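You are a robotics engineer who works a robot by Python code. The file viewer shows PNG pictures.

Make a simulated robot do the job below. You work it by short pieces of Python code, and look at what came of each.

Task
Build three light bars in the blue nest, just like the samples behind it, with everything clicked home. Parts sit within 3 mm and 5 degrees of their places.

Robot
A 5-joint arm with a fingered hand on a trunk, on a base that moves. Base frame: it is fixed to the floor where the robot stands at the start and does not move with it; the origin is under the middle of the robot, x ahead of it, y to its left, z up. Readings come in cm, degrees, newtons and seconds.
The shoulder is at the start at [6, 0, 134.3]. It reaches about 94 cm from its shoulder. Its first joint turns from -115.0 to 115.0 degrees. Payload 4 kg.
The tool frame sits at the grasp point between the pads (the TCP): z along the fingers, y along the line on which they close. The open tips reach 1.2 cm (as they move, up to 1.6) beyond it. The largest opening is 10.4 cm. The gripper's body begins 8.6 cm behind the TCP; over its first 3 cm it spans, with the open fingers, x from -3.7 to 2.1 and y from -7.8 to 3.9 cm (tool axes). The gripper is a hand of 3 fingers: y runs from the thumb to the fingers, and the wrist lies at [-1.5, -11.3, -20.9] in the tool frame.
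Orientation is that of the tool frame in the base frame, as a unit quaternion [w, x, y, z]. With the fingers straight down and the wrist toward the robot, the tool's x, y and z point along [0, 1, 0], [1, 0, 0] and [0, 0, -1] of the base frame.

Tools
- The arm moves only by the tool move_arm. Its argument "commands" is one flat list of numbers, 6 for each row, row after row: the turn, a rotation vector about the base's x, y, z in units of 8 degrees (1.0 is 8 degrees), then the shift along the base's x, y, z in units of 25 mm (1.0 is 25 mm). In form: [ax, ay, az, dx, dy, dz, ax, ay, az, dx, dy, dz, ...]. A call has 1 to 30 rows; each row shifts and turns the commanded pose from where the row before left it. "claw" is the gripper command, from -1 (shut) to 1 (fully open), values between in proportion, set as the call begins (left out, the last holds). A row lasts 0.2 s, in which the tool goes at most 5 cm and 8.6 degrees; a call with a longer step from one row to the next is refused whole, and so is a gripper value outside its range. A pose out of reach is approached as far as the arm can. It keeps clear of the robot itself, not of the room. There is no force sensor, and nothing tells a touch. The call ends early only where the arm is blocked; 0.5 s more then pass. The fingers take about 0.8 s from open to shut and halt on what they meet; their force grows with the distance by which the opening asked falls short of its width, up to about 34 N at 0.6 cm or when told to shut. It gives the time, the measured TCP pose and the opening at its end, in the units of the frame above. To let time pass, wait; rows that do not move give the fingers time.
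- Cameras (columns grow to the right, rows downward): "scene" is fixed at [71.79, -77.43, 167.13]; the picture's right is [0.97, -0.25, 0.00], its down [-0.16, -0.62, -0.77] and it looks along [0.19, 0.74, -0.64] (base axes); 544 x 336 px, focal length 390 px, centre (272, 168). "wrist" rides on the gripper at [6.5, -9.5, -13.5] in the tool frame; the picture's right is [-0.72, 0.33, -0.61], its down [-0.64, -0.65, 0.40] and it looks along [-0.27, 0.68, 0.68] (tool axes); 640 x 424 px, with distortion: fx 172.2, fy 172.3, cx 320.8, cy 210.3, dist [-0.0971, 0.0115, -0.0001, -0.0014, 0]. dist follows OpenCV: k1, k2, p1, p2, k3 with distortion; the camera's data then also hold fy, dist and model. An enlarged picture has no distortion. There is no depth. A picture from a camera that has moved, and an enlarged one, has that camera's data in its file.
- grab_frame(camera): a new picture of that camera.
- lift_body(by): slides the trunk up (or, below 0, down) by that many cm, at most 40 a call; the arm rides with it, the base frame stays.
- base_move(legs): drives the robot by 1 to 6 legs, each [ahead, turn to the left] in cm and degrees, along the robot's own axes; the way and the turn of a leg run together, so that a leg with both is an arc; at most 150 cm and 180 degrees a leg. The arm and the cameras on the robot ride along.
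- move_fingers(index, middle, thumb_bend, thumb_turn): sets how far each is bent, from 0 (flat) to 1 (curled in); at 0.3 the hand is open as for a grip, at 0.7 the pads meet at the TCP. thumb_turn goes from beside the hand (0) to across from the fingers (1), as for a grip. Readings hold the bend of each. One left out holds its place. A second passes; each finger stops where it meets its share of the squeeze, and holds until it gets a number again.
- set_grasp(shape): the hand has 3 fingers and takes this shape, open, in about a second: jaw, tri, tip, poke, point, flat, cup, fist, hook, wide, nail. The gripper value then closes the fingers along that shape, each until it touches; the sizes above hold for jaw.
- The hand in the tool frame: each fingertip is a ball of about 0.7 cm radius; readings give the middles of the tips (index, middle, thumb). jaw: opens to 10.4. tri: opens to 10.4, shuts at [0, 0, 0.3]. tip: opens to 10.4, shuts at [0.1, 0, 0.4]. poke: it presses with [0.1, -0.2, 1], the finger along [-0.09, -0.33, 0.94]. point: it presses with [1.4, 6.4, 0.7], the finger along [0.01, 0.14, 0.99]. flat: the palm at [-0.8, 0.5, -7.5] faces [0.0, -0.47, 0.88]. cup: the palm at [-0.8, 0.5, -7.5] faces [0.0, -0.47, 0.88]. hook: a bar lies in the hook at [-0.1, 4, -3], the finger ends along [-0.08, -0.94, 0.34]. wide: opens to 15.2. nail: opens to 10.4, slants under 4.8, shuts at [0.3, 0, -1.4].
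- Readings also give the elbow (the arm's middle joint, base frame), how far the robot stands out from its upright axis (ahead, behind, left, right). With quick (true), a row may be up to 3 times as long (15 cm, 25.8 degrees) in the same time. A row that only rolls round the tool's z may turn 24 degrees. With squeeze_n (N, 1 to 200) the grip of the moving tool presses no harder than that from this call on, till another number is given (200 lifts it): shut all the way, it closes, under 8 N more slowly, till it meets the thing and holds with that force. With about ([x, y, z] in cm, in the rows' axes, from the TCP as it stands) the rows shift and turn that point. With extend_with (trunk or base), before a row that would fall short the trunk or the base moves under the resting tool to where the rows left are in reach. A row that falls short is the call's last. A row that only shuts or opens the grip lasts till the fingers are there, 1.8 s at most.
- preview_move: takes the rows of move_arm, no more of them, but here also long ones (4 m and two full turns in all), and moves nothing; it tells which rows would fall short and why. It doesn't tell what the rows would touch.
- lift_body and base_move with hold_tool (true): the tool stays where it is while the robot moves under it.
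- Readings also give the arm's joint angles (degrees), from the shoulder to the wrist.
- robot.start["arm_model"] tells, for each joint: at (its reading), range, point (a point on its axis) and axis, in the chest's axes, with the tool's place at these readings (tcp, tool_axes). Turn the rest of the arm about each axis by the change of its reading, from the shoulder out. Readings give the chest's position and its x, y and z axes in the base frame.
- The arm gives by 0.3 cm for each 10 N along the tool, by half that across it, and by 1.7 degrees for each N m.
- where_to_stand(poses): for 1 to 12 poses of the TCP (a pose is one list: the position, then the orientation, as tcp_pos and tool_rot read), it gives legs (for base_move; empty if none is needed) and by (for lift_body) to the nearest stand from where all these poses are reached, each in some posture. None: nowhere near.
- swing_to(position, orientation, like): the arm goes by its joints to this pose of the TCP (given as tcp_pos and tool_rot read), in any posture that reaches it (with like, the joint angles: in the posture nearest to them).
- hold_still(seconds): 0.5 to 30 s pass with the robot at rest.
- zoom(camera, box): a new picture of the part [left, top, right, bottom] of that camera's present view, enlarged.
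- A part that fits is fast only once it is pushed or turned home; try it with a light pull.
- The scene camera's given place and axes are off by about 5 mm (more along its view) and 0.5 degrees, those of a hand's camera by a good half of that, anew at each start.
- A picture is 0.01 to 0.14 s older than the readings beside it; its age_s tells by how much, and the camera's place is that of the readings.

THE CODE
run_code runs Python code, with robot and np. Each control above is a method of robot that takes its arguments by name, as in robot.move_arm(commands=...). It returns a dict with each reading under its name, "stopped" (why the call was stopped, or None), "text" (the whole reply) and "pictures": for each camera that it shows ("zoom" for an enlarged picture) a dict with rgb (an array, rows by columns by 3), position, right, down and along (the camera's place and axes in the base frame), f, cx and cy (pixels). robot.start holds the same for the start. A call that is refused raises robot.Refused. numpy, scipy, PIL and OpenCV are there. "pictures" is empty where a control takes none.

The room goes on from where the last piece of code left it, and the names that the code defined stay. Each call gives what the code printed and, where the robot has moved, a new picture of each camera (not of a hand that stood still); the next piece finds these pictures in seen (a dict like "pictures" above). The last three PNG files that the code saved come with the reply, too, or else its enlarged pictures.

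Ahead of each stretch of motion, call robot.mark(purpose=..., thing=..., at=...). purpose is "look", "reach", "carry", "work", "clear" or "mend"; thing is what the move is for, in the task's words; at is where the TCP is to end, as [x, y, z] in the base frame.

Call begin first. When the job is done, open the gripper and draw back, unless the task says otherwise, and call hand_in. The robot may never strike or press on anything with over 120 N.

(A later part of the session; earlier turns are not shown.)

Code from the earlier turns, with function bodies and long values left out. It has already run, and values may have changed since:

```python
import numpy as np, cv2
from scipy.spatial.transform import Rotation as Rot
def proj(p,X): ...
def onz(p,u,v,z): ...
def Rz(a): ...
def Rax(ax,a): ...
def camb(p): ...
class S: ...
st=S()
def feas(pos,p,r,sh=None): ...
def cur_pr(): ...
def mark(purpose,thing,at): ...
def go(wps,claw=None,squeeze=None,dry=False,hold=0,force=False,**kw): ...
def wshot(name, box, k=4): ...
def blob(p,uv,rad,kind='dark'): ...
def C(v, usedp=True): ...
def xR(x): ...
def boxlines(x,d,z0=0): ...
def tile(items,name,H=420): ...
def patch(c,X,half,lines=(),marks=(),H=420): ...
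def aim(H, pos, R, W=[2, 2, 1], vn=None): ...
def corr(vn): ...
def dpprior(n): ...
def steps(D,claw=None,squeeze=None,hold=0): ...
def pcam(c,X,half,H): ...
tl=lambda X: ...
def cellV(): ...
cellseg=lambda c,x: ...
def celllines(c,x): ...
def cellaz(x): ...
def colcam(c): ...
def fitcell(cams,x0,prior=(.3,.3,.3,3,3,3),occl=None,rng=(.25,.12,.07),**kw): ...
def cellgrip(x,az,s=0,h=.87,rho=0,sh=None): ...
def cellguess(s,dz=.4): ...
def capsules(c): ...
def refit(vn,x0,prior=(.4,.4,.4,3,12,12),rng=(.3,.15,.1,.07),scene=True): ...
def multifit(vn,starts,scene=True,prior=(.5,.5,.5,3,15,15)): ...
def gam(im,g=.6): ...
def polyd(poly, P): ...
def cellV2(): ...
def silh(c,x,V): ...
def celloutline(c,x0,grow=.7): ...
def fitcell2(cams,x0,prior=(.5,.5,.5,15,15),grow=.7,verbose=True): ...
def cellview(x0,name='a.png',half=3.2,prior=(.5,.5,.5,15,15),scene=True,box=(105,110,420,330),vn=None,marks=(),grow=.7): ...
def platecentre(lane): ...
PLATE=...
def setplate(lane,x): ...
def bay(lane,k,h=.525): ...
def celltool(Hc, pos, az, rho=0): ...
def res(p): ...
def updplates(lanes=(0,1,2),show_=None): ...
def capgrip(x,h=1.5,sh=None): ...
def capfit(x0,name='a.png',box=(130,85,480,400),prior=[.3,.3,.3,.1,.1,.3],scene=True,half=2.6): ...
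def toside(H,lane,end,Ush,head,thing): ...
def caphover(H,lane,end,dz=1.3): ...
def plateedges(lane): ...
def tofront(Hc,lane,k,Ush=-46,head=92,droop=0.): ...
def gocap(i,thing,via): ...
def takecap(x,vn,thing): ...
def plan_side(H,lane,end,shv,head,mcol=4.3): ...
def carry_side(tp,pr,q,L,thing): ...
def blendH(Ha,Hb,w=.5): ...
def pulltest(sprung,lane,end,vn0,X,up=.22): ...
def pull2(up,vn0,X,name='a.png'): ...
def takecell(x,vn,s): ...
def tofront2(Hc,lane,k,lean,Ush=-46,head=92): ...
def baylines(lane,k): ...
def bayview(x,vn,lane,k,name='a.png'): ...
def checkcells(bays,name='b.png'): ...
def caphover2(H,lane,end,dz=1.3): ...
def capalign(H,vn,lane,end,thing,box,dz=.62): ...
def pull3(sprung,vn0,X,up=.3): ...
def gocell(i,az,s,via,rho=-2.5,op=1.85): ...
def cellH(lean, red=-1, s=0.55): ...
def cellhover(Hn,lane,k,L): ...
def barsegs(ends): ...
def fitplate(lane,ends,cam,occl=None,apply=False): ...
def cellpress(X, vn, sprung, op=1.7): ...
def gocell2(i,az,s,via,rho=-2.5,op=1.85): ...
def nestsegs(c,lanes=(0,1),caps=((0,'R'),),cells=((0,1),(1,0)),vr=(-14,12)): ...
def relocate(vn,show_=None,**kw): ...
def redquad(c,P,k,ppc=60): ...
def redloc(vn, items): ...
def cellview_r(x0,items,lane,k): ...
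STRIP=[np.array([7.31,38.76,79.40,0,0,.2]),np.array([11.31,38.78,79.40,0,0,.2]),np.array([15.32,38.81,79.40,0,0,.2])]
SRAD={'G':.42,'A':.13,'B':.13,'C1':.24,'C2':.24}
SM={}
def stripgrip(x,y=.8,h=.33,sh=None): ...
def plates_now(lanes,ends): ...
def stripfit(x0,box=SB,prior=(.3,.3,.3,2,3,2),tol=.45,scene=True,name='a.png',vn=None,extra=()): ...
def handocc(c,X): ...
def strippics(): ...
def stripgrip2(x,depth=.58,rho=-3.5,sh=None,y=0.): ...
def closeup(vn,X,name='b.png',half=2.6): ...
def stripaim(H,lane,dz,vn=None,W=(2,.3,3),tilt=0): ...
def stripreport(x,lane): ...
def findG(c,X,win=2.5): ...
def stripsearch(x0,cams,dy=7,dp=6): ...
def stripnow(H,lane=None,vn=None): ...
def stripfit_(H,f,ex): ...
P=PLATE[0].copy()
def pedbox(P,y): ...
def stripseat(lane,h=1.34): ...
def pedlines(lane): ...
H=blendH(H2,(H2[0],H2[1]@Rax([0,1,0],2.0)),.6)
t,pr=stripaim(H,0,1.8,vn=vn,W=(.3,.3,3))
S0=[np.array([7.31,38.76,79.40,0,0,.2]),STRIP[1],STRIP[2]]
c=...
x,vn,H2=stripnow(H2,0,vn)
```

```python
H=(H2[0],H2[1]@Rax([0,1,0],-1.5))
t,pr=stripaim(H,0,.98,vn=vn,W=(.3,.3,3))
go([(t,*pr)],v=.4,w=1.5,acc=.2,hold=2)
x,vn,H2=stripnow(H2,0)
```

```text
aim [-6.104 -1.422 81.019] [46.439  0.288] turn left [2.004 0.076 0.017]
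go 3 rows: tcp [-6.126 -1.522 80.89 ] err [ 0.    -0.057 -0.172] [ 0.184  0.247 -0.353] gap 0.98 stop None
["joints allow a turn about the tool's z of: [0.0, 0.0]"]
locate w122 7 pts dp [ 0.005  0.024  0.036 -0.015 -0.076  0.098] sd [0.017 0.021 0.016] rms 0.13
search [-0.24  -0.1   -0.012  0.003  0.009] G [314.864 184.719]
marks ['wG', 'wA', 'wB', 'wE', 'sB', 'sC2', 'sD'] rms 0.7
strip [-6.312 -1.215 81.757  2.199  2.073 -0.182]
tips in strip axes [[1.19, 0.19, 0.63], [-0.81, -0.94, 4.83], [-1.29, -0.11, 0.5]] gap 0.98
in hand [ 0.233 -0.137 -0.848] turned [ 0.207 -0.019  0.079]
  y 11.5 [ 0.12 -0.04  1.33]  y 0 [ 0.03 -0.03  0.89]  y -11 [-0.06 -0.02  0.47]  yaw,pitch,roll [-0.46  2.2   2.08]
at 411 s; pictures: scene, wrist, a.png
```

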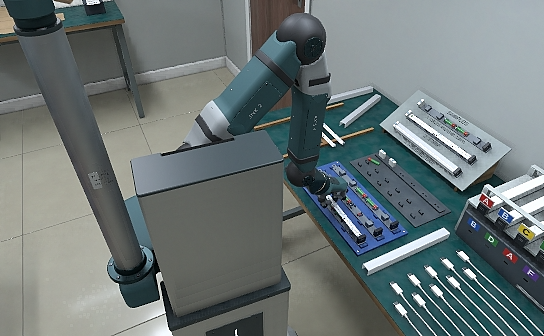

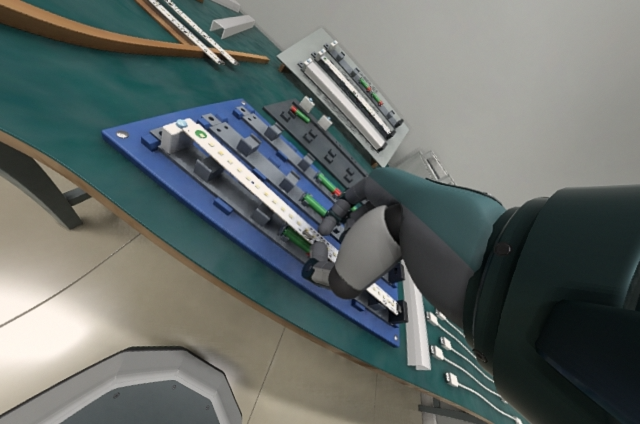

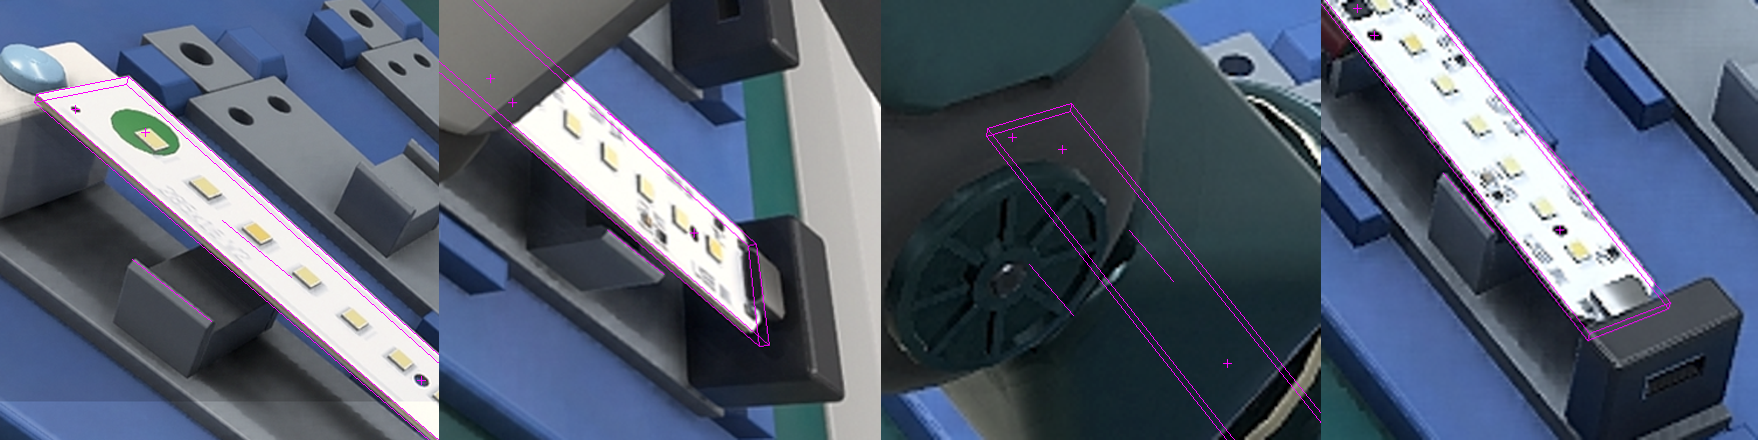

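```python
H=(H2[0],H2[1]@Rax([0,1,0],-1.0))
t,pr=stripaim(H,0,.28,vn=vn,W=(.3,.3,3))
go([(t,*pr)],v=.25,w=1.5,acc=.2,hold=2)
x,vn,H2=stripnow(H2,0)
```

```text
aim [-6.097 -1.414 80.319] [45.732  0.242] turn left [1.973 0.076 0.017]
go 3 rows: tcp [-5.969 -1.401 80.34 ] err [0.173 0.096 0.058] [-0.087 -0.005  0.285] gap 1.0 stop None
["joints allow a turn about the tool's z of: [0.0, 0.0]"]
locate w123 7 pts dp [-0.082  0.046  0.015  0.074  0.033  0.075] sd [0.017 0.021 0.016] rms 0.13
search [-2.485 -1.886  0.007  0.016 -0.009] G [335.8 195.9]
marks ['wG', 'wA', 'wB', 'wE', 'sB', 'sC2', 'sD'] rms 0.39
strip [-6.311 -1.156 81.216 -0.11  -1.695 -2.143]
tips in strip axes [[1.17, 0.2, 0.66], [-0.52, -1.12, 4.81], [-1.43, -0.04, 0.52]] gap 1.0
in hand [ 0.22  -0.153 -0.862] turned [-2.607 -2.324  2.289]
  y 11.5 [0.51 0.02 0.34]  y 0 [0.03 0.03 0.35]  y -11 [-0.42  0.04  0.37]  yaw,pitch,roll [-2.39 -0.08 -1.7 ]
at 412 s; pictures: scene, wrist, a.png
```

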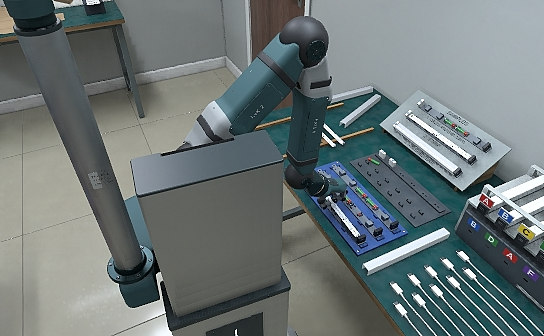

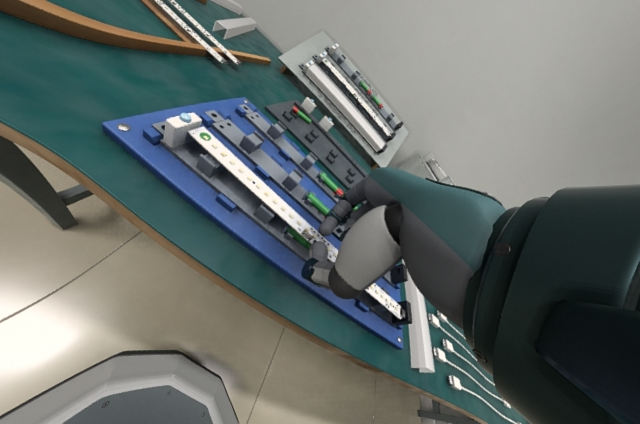

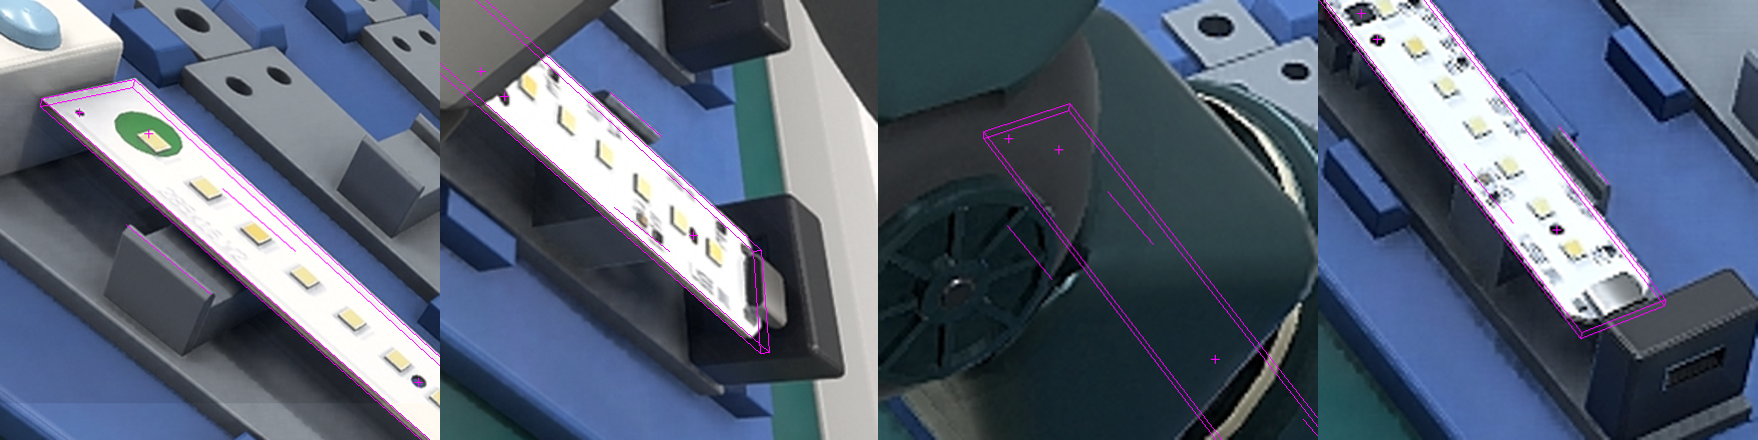

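```python
mark('mend','strip',st.p+[0,0,0])
steps([(0,0,0),(0,0,0),(0,0,.2)],claw=-1,squeeze=14,hold=3)
x,vn,H2=stripnow(H2,0); closeup(vn,x[:3]+[0,0,.3]); print(st.tips)
```

```text
steps: tcp [-5.939 -1.457 80.55 ] moved [ 0.029 -0.057  0.21 ] asked [0.  0.  0.2] gap 1.0 None t 413.4
locate w124 7 pts dp [ 0.089  0.015 -0.006  0.052  0.117  0.109] sd [0.017 0.021 0.016] rms 0.11
search [ 0.113  0.603 -0.021 -0.001  0.025] G [334.039 190.151]
marks ['wG', 'wA', 'wB', 'wE', 'sB', 'sC2', 'sD'] rms 0.54
strip [-6.377 -1.127 81.351  0.365 -4.348 -2.199]
tips in strip axes [[1.32, 0.23, 0.57], [-0.32, -1.24, 4.58], [-1.35, -0.02, 0.55]] gap 1.0
in hand [ 0.255 -0.194 -0.859] turned [-2.672  0.363  0.08 ]
  y 11.5 [0.45 0.05 0.58]  y 0 [-0.03  0.06  0.49]  y -11 [-0.5   0.07  0.4 ]  yaw,pitch,roll [-2.42  0.45 -4.34]
[[ 0.4   1.17 -1.36]
 [-0.97 -0.35 -5.45]
 [ 0.32 -1.51 -1.48]]
at 413 s; pictures: scene, wrist, a.png, b.png
```

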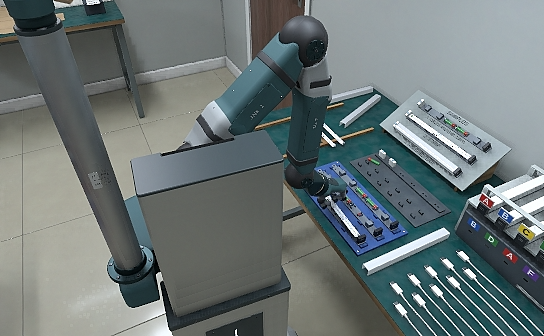

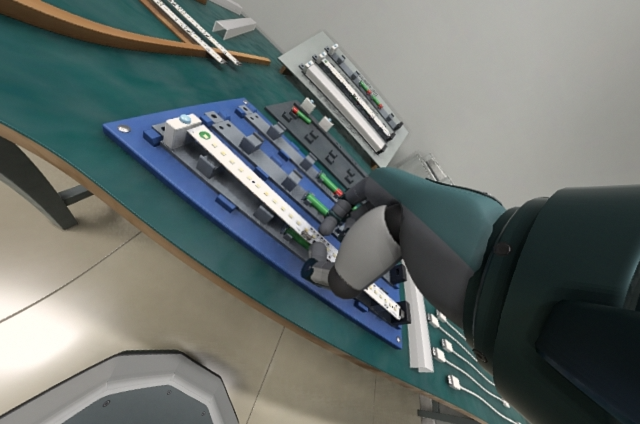

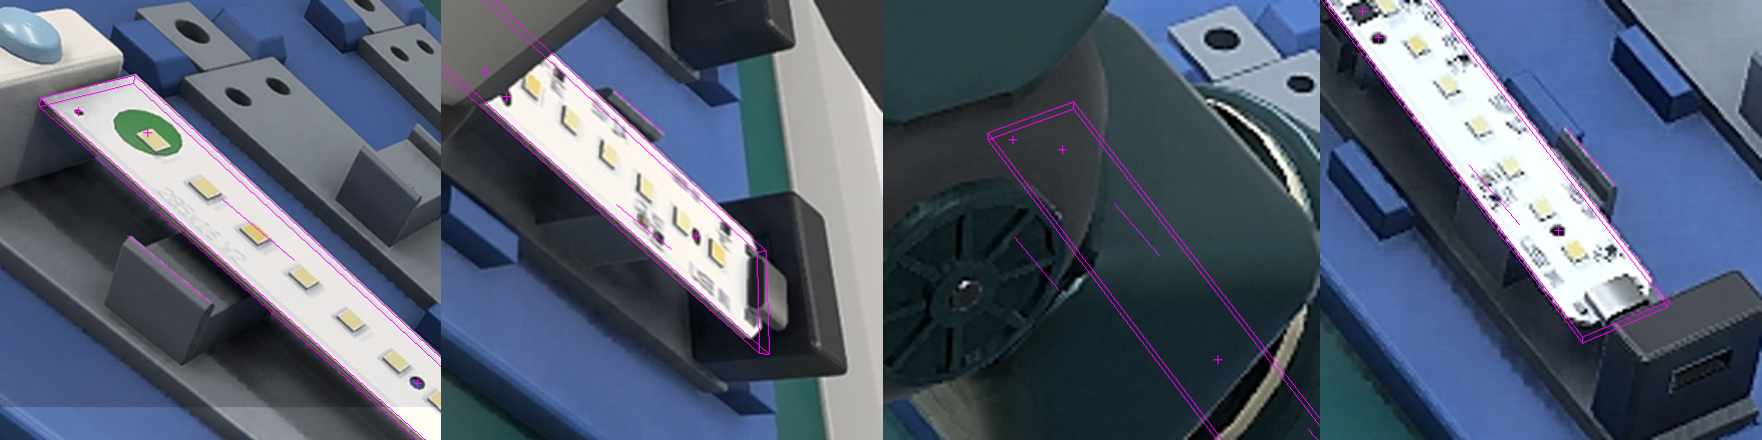

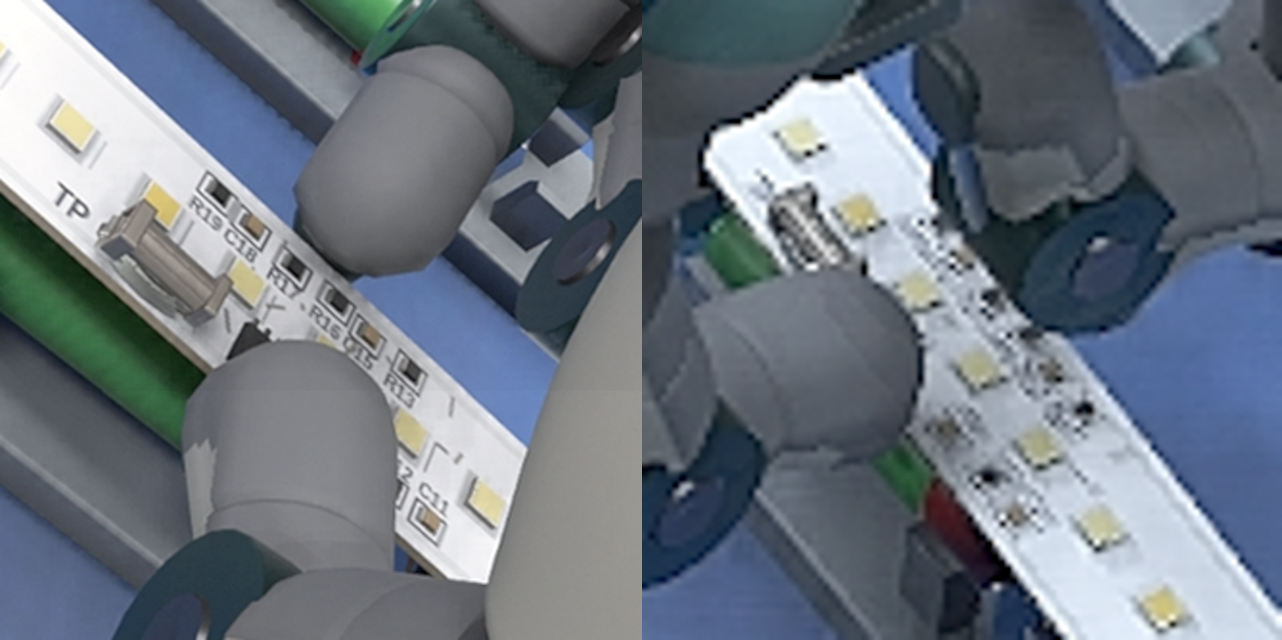

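```python
def stripturn(x,vn,H,lane,psi,dz,du=0.):
    # turn the held strip by psi about its middle (the lean follows) and put the middle over the seat
    yaw=Rot.from_matrix(xR(x)).as_euler('ZXY',degrees=True)
    Rw=Rz(psi)@xR(x); t,pr=aim(H,stripseat(lane)+[du,0,dz],Rw,W=[.1,.3,3],vn=vn); return t,pr
t,pr=stripturn(x,vn,H2,0,1.9,.55); pr[0]+=1.0
t=stripseat(0)+[0,0,.55]-feas(t,*pr)[0]@H2[0]-corr(vn)
go([(t,*pr)],v=.25,w=.6,acc=.2,hold=2)
x,vn,H2=stripnow(H2,0)
```

```text
aim [-6.029 -1.45  80.593] [45.719 -2.342] turn left [-1.66  -0.003 -0.002]
go 5 rows: tcp [-6.088 -1.489 80.44 ] err [-0.175  0.045 -0.175] [ 0.137 -0.257 -0.11 ] gap 1.0 stop None
["joints allow a turn about the tool's z of: [0.0, 0.0]"]
locate w125 7 pts dp [0.068 0.113 0.061 0.088 0.013 0.112] sd [0.017 0.021 0.016] rms 0.13
search [-1.453  1.557  0.031  0.003 -0.016] G [355.057 172.828]
marks ['wG', 'wA', 'wB', 'wD', 'wE', 'sB', 'sC2', 'sD'] rms 0.61
strip [-6.358 -1.185 81.402  0.383 -4.856 -2.106]
tips in strip axes [[1.27, 0.24, 0.58], [-0.28, -1.05, 4.28], [-1.34, -0.04, 0.58]] gap 1.0
in hand [ 0.251 -0.19  -0.859] turned [-1.255  1.294  1.742]
  y 11.5 [ 0.45 -0.01  0.63]  y 0 [-0.01  0.    0.54]  y -11 [-0.46  0.01  0.45]  yaw,pitch,roll [-2.33  0.47 -4.85]
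at 415 s; pictures: scene, wrist, a.png
```

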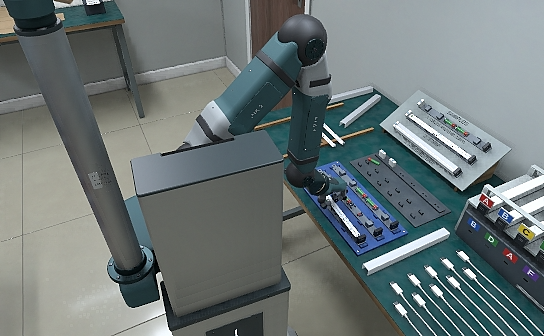

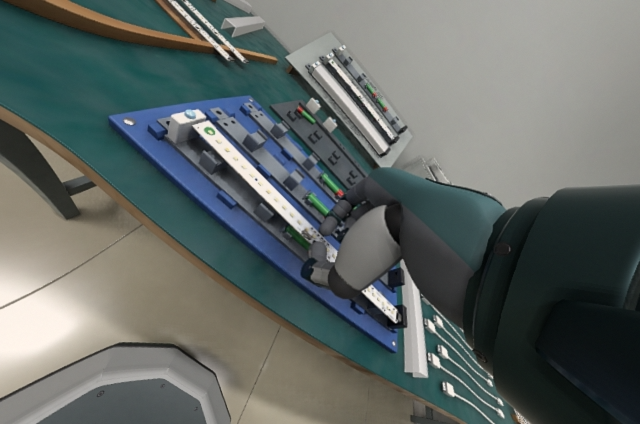

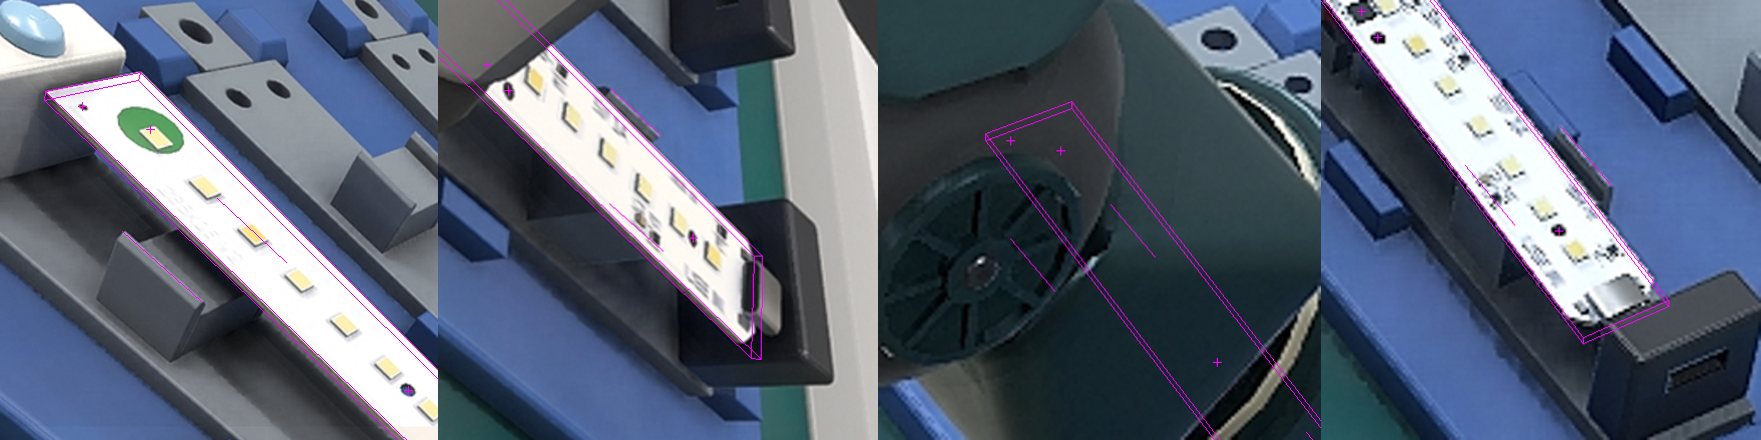

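```python
c=C(vn); P=PLATE[0]
def rawpx(X):
    g=camb(robot.grab_frame(camera='wrist')['pictures']['wrist']); return proj(g,X)
ims=[]
for e,yy in(('L',13.5),('R',-13.5)):
    X=P[:3]+[0,yy,1.6]; u,v=rawpx(X); wshot(vn+e,[int(u)-53,int(v)-35,int(u)+53,int(v)+35],6)['pose']=vn; cc=C(vn+e)
    Ls=[]
    for s in(-1,1): Ls+=boxlines(np.r_[P[:3]+xR(P)@[0,s*14.89,0],P[3:]],[2.5,.93,2.25])
    ims.append(gam(patch(cc,X,2.8,H=620),.7)); ims.append(gam(patch(cc,X,2.8,Ls,H=620),.7))
tile(ims[:2],'a.png',620); tile(ims[2:],'b.png',620)
cs=C('s'+vn); X=P[:3]+[0,-13.5,1.6]
tile([gam(patch(cs,X,3,H=620),.7),gam(patch(cs,X,3,Ls,H=620),.7)],'c.png',620)
```

```text
at 415 s; pictures: a.png, b.png, c.png
```

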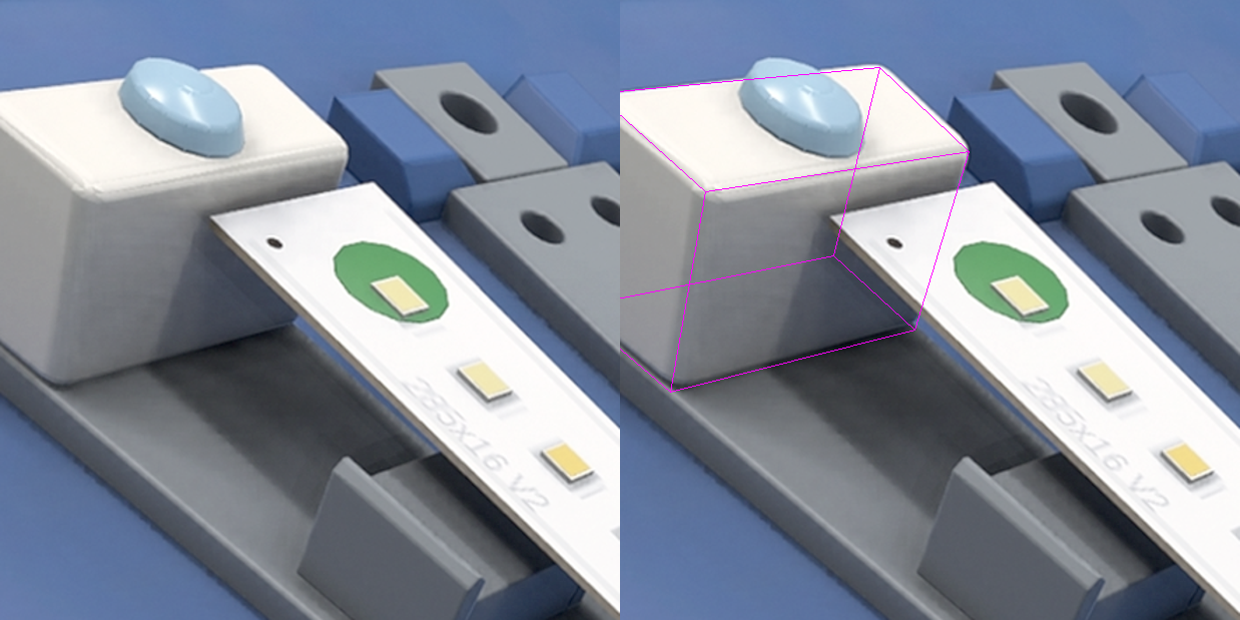

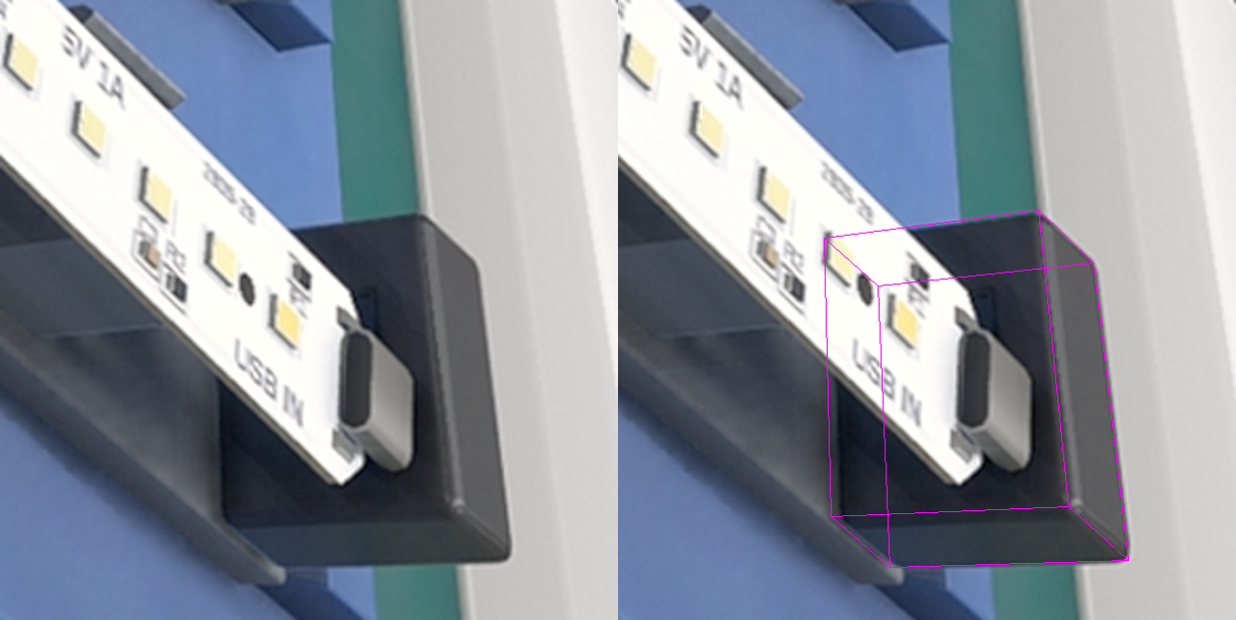

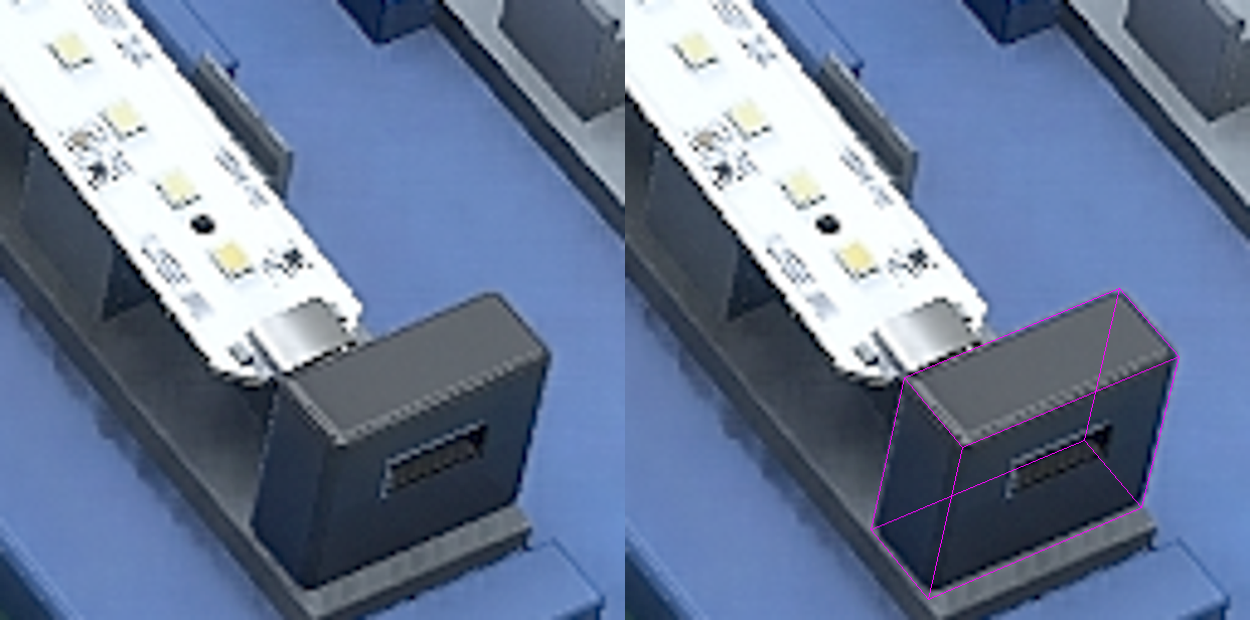

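```python
t,pr=stripturn(x,vn,H2,0,2.6,.55); pr[0]=cur_pr()[0]+1.5
t=stripseat(0)+[0.05,0,.55]-feas(t,*pr)[0]@H2[0]-corr(vn)
go([(t,*pr)],v=.25,w=.8,acc=.2,hold=2)
x,vn,H2=stripnow(H2,0)
```

```text
aim [-6.032 -1.462 80.598] [46.503 -5.228] turn left [-2.118 -0.004 -0.002]
go 5 rows: tcp [-6.098 -1.487 80.53 ] err [-0.066  0.023  0.076] [-0.019  0.345 -0.144] gap 1.0 stop None
["joints allow a turn about the tool's z of: [0.0, 0.0]"]
locate w126 6 pts dp [0.16  0.035 0.045 0.024 0.004 0.007] sd [0.04  0.026 0.038] rms 0.26
search [-0.03   0.145  0.012  0.002  0.003] G [356.255 171.265]
marks ['wG', 'wA', 'wB', 'wD', 'wE', 'sB', 'sC2', 'sD'] rms 0.67
strip [-6.319 -1.22  81.451 -1.412 -3.667  0.361]
tips in strip axes [[1.27, 0.25, 0.56], [-0.25, -1.03, 4.28], [-1.34, -0.03, 0.59]] gap 1.0
in hand [ 0.245 -0.191 -0.862] turned [-0.474  0.168  0.047]
  y 11.5 [ 0.01 -0.03  0.3 ]  y 0 [ 0.03 -0.03  0.59]  y -11 [ 0.04 -0.03  0.86]  yaw,pitch,roll [ 0.07 -1.42 -3.66]
at 416 s; pictures: scene, wrist, a.png
```

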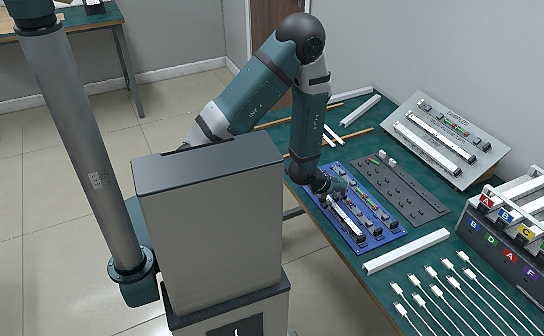

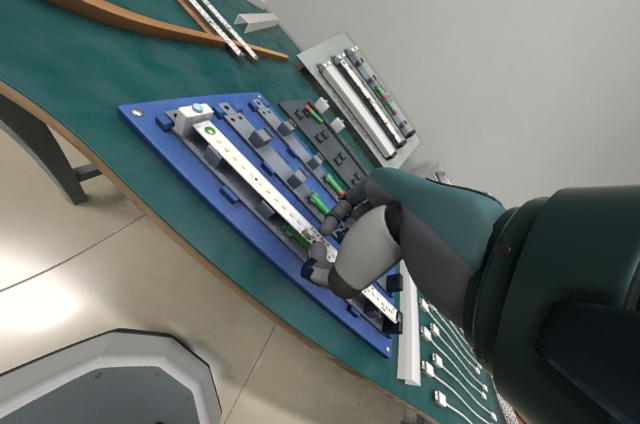

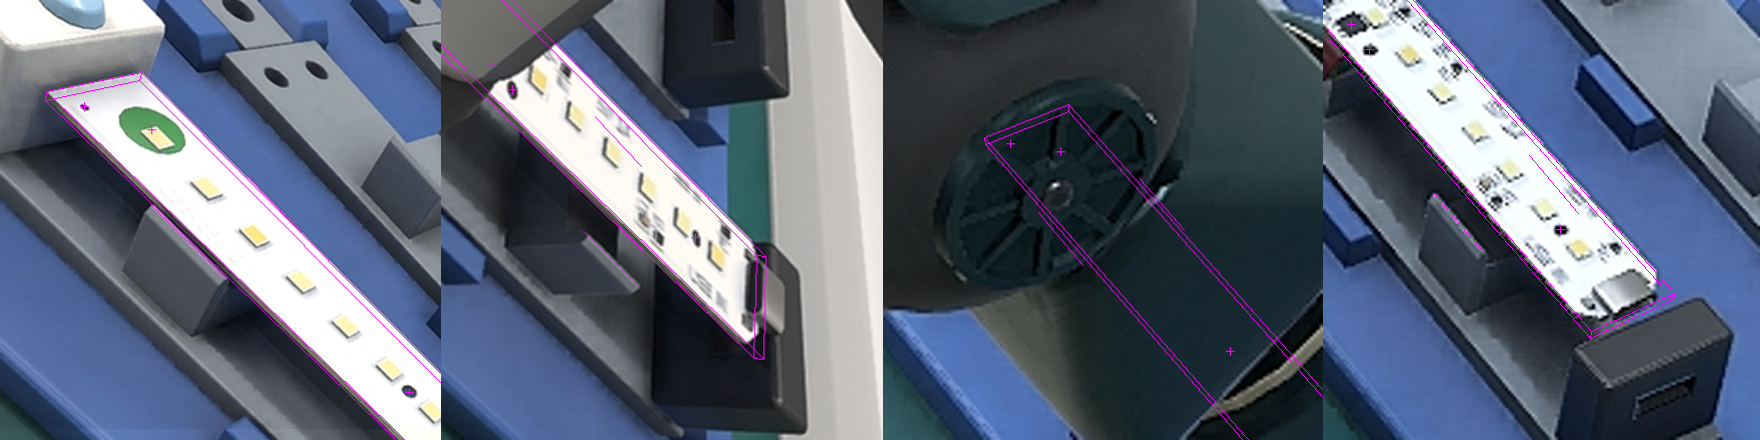

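```python
mark('work','strip',st.p+[0,0,-.6])
zc=st.p[2]
steps([(0,0,-.12),(0,0,-.12),(0,0,-.12)],hold=2)
x,vn,H2=stripnow(H2,0)
```

```text
steps: tcp [-5.941 -1.569 80.44 ] moved [ 0.157 -0.082 -0.09 ] asked [ 0.    0.   -0.36] gap 1.0 None t 417.5
locate w127 7 pts dp [-0.047  0.071 -0.048  0.027  0.054  0.01 ] sd [0.017 0.021 0.016] rms 0.19
search [0.553 0.561 0.006 0.014 0.01 ] G [351.771 166.745]
marks ['wG', 'wA', 'wE', 'sB', 'sC2', 'sD'] rms 1.1
strip [-6.225 -1.188 81.152 -0.825 -1.862  0.966]
tips in strip axes [[1.22, 0.22, 0.61], [-0.43, -1.0, 4.29], [-1.39, -0.03, 0.55]] gap 1.0
in hand [ 0.266 -0.154 -0.85 ] turned [ 1.742  0.777 -0.644]
  y 11.5 [-0.02 -0.    0.12]  y 0 [0.12 0.   0.29]  y -11 [0.26 0.   0.45]  yaw,pitch,roll [ 0.71 -0.84 -1.86]
at 418 s; pictures: scene, wrist, a.png
```

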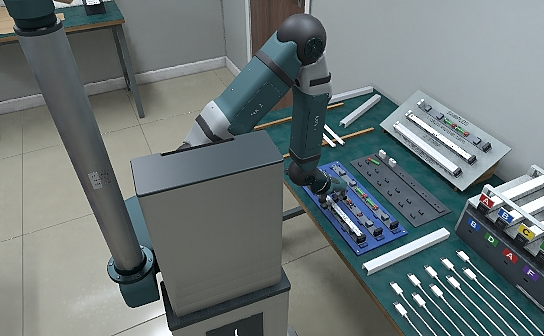

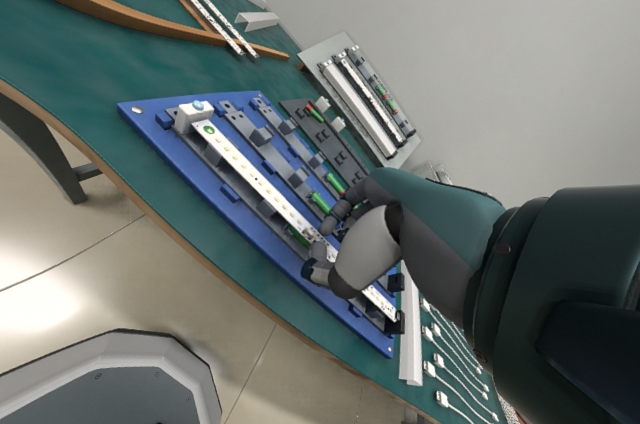

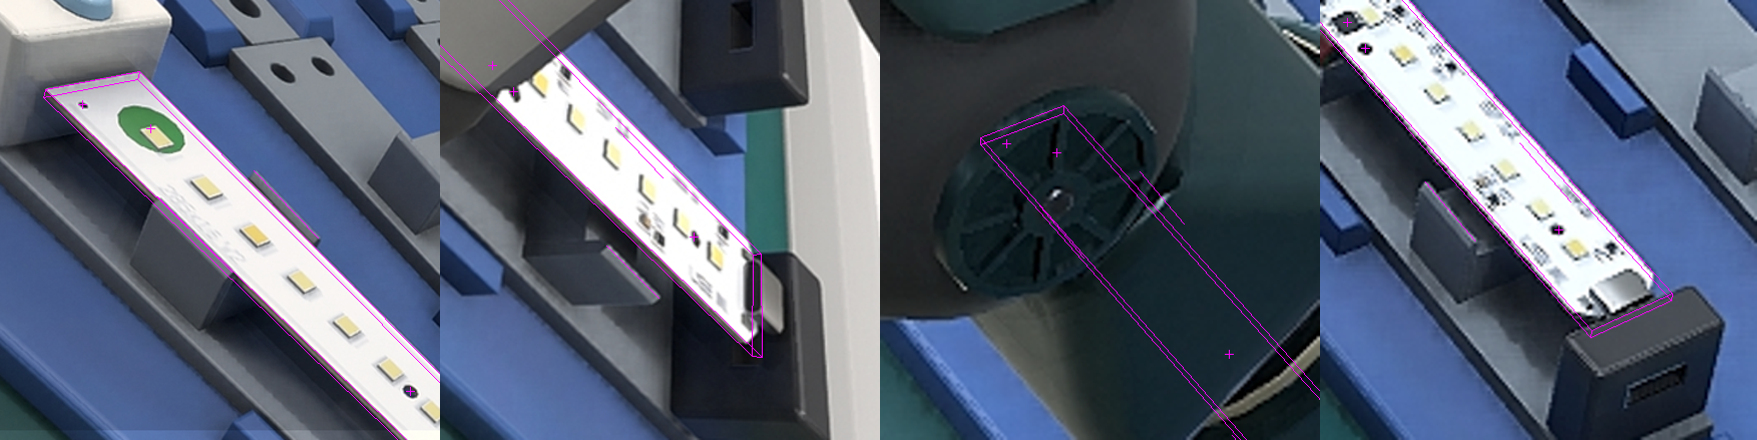

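```python
steps([(-.13,0,0),(0,0,-.12)],hold=2)
x,vn,H2=stripnow(H2,0)
```

```text
steps: tcp [-5.961 -1.616 80.13 ] moved [-0.02  -0.047 -0.31 ] asked [-0.13  0.   -0.12] gap 1.0 None t 418.4
locate w128 7 pts dp [ 0.026 -0.032  0.064  0.028  0.056 -0.036] sd [0.017 0.021 0.015] rms 0.13
search [-0.419  0.037 -0.005  0.016 -0.001] G [356.309 164.712]
marks ['wG', 'wA', 'wB', 'wE', 'sB', 'sC2', 'sD'] rms 0.55
strip [-6.29  -1.186 80.995 -0.749 -1.04   0.522]
tips in strip axes [[1.22, 0.23, 0.61], [-0.47, -1.0, 4.27], [-1.38, -0.04, 0.52]] gap 1.0
in hand [ 0.262 -0.165 -0.87 ] turned [0.853 0.105 0.401]
  y 11.5 [-0.    0.   -0.02]  y 0 [0.05 0.   0.13]  y -11 [0.11 0.   0.28]  yaw,pitch,roll [ 0.27 -0.75 -1.04]
at 418 s; pictures: scene, wrist, a.png
```

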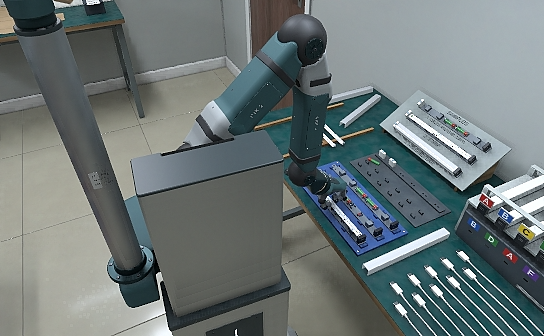

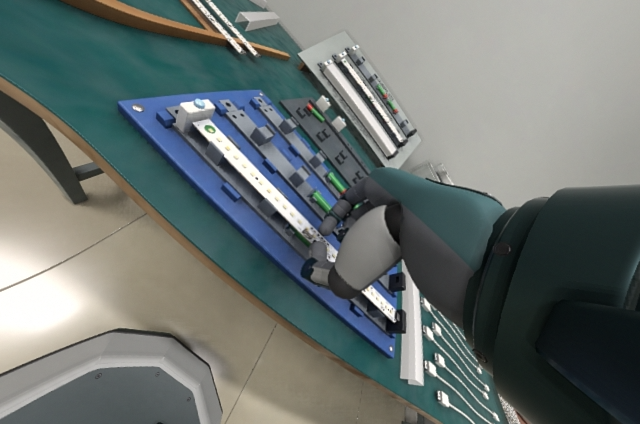

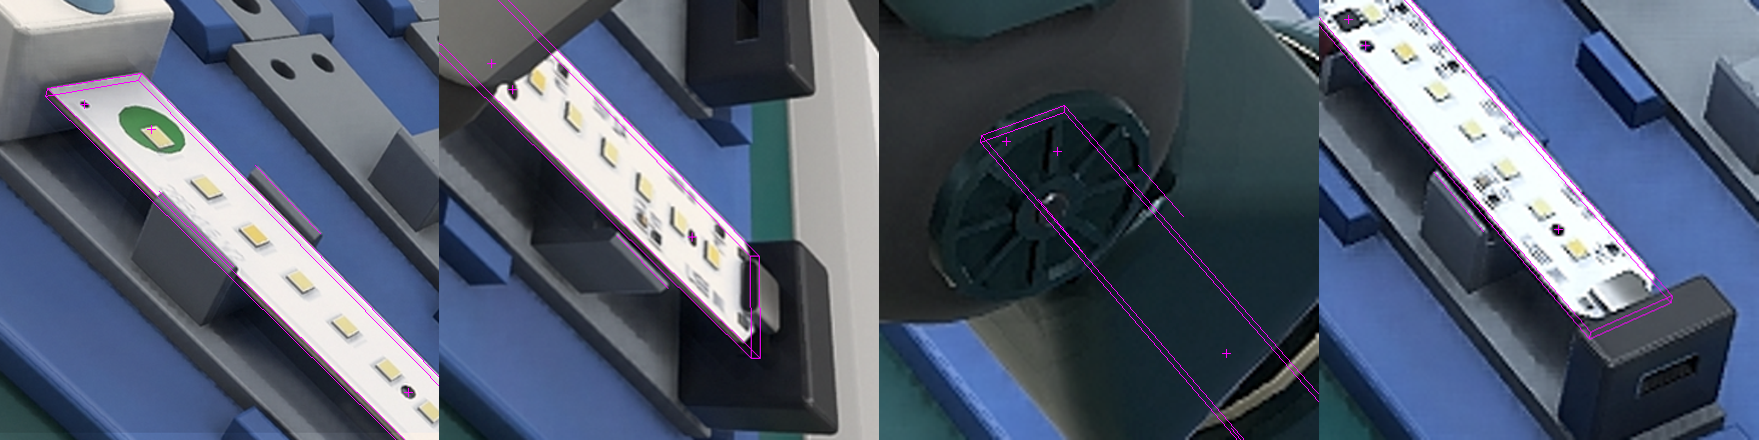

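```python
steps([(-.06,0,-.05),(0,0,-.12),(0,0,-.1)],hold=2)
x,vn,H2=stripnow(H2,0)
```

```text
steps: tcp [-5.99  -1.559 79.88 ] moved [-0.029  0.057 -0.25 ] asked [-0.06  0.   -0.27] gap 1.02 None t 419.5
locate w129 7 pts dp [-0.191 -0.024 -0.097  0.003  0.145  0.003] sd [0.018 0.021 0.015] rms 0.23
search [ 0.157  0.893  0.024  0.017 -0.044] G [360.69  158.143]
marks ['wG', 'wA', 'wB', 'wE', 'sB', 'sC2', 'sD'] rms 0.48
strip [-6.329 -1.163 80.809 -0.005 -0.289  0.431]
tips in strip axes [[1.2, 0.26, 0.62], [-0.55, -0.92, 4.27], [-1.29, -0.08, 0.6]] gap 1.02
in hand [ 0.244 -0.153 -0.875] turned [0.734 0.836 0.094]
  y 11.5 [-0.02  0.03 -0.06]  y 0 [ 0.02  0.03 -0.05]  y -11 [ 0.05  0.03 -0.05]  yaw,pitch,roll [ 0.19 -0.01 -0.29]
at 420 s; pictures: scene, wrist, a.png
```

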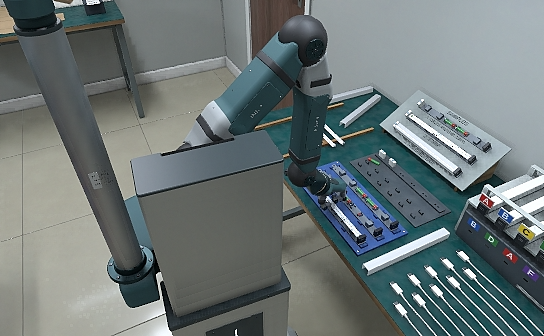

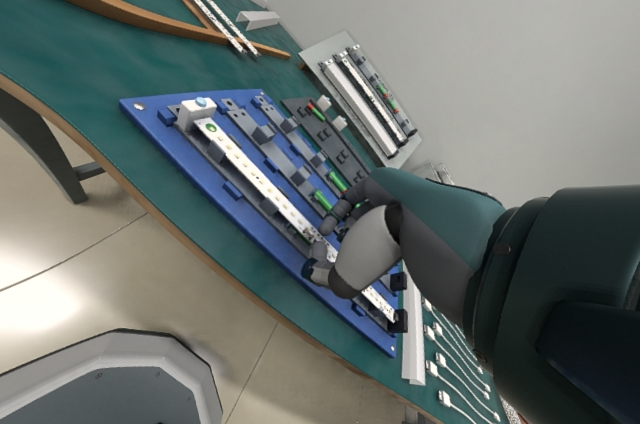

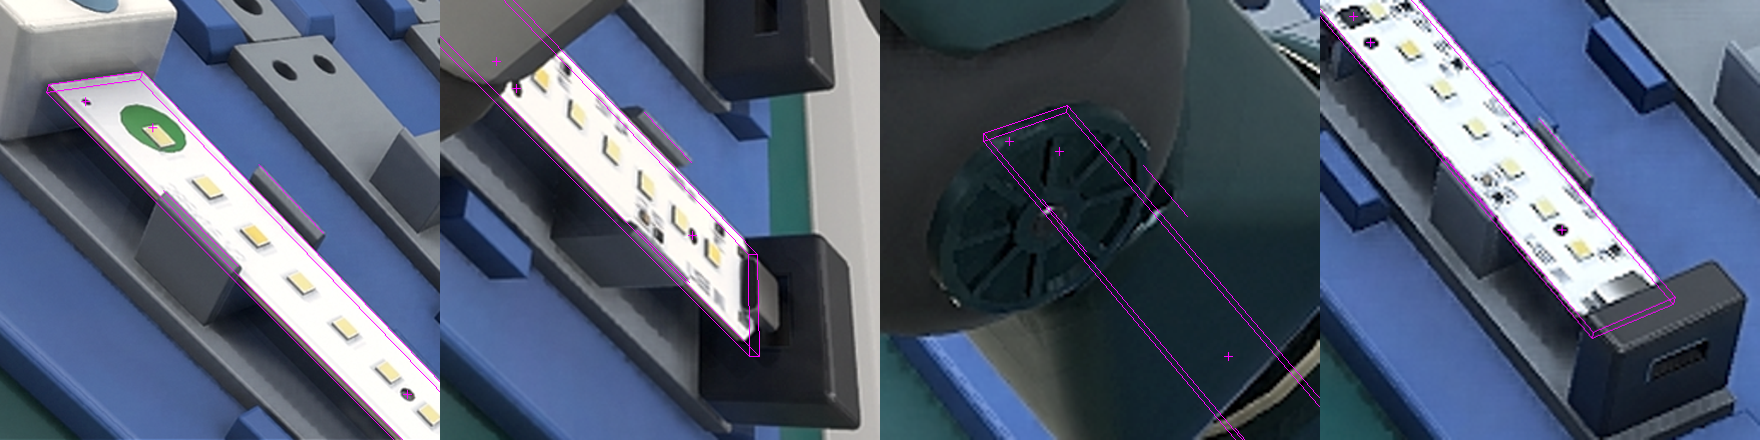

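```python
z0=st.p[2]; x_pre=x.copy(); vn_pre=vn
steps([(0,0,0),(0,0,-.25),(0,0,-.25),(0,0,-.25),(0,0,-.25)],claw=-1,squeeze=30,hold=2)
print('sprung',1.0-(z0-st.p[2]))
x,vn,H3=stripnow(H2,0); closeup(vn,x[:3]+[0,0,.3]); print(st.tips)
```

```text
steps: tcp [-6.175 -1.461 79.64 ] moved [-0.184  0.098 -0.24 ] asked [ 0.  0. -1.] gap 1.44 None t 421.0
sprung 0.7600000000000051
locate w130 7 pts dp [ 0.025  0.039 -0.001  0.054 -0.044  0.011] sd [0.017 0.021 0.015] rms 0.13
search [-0.076 -0.025  0.218  0.182  0.044] G [372.009 147.222]
marks ['wG', 'wA', 'wB', 'wE', 'sB', 'sC2', 'sD'] rms 0.46
strip [-6.32  -1.166 80.804  0.006  0.161  0.466]
tips in strip axes [[1.27, 0.35, 0.38], [-0.74, -0.99, 3.81], [-1.31, -0.11, 0.48]] gap 1.44
in hand [ 0.179  0.007 -1.189] turned [ 0.759 -0.089 -0.108]
  y 11.5 [-0.02  0.02 -0.06]  y 0 [ 0.02  0.02 -0.06]  y -11 [ 0.07  0.02 -0.06]  yaw,pitch,roll [0.23 0.01 0.16]
[[ 0.4   1.33 -1.46]
 [-0.96 -0.46 -5.  ]
 [ 0.15 -1.26 -1.79]]
at 421 s; pictures: scene, wrist, a.png, b.png
```

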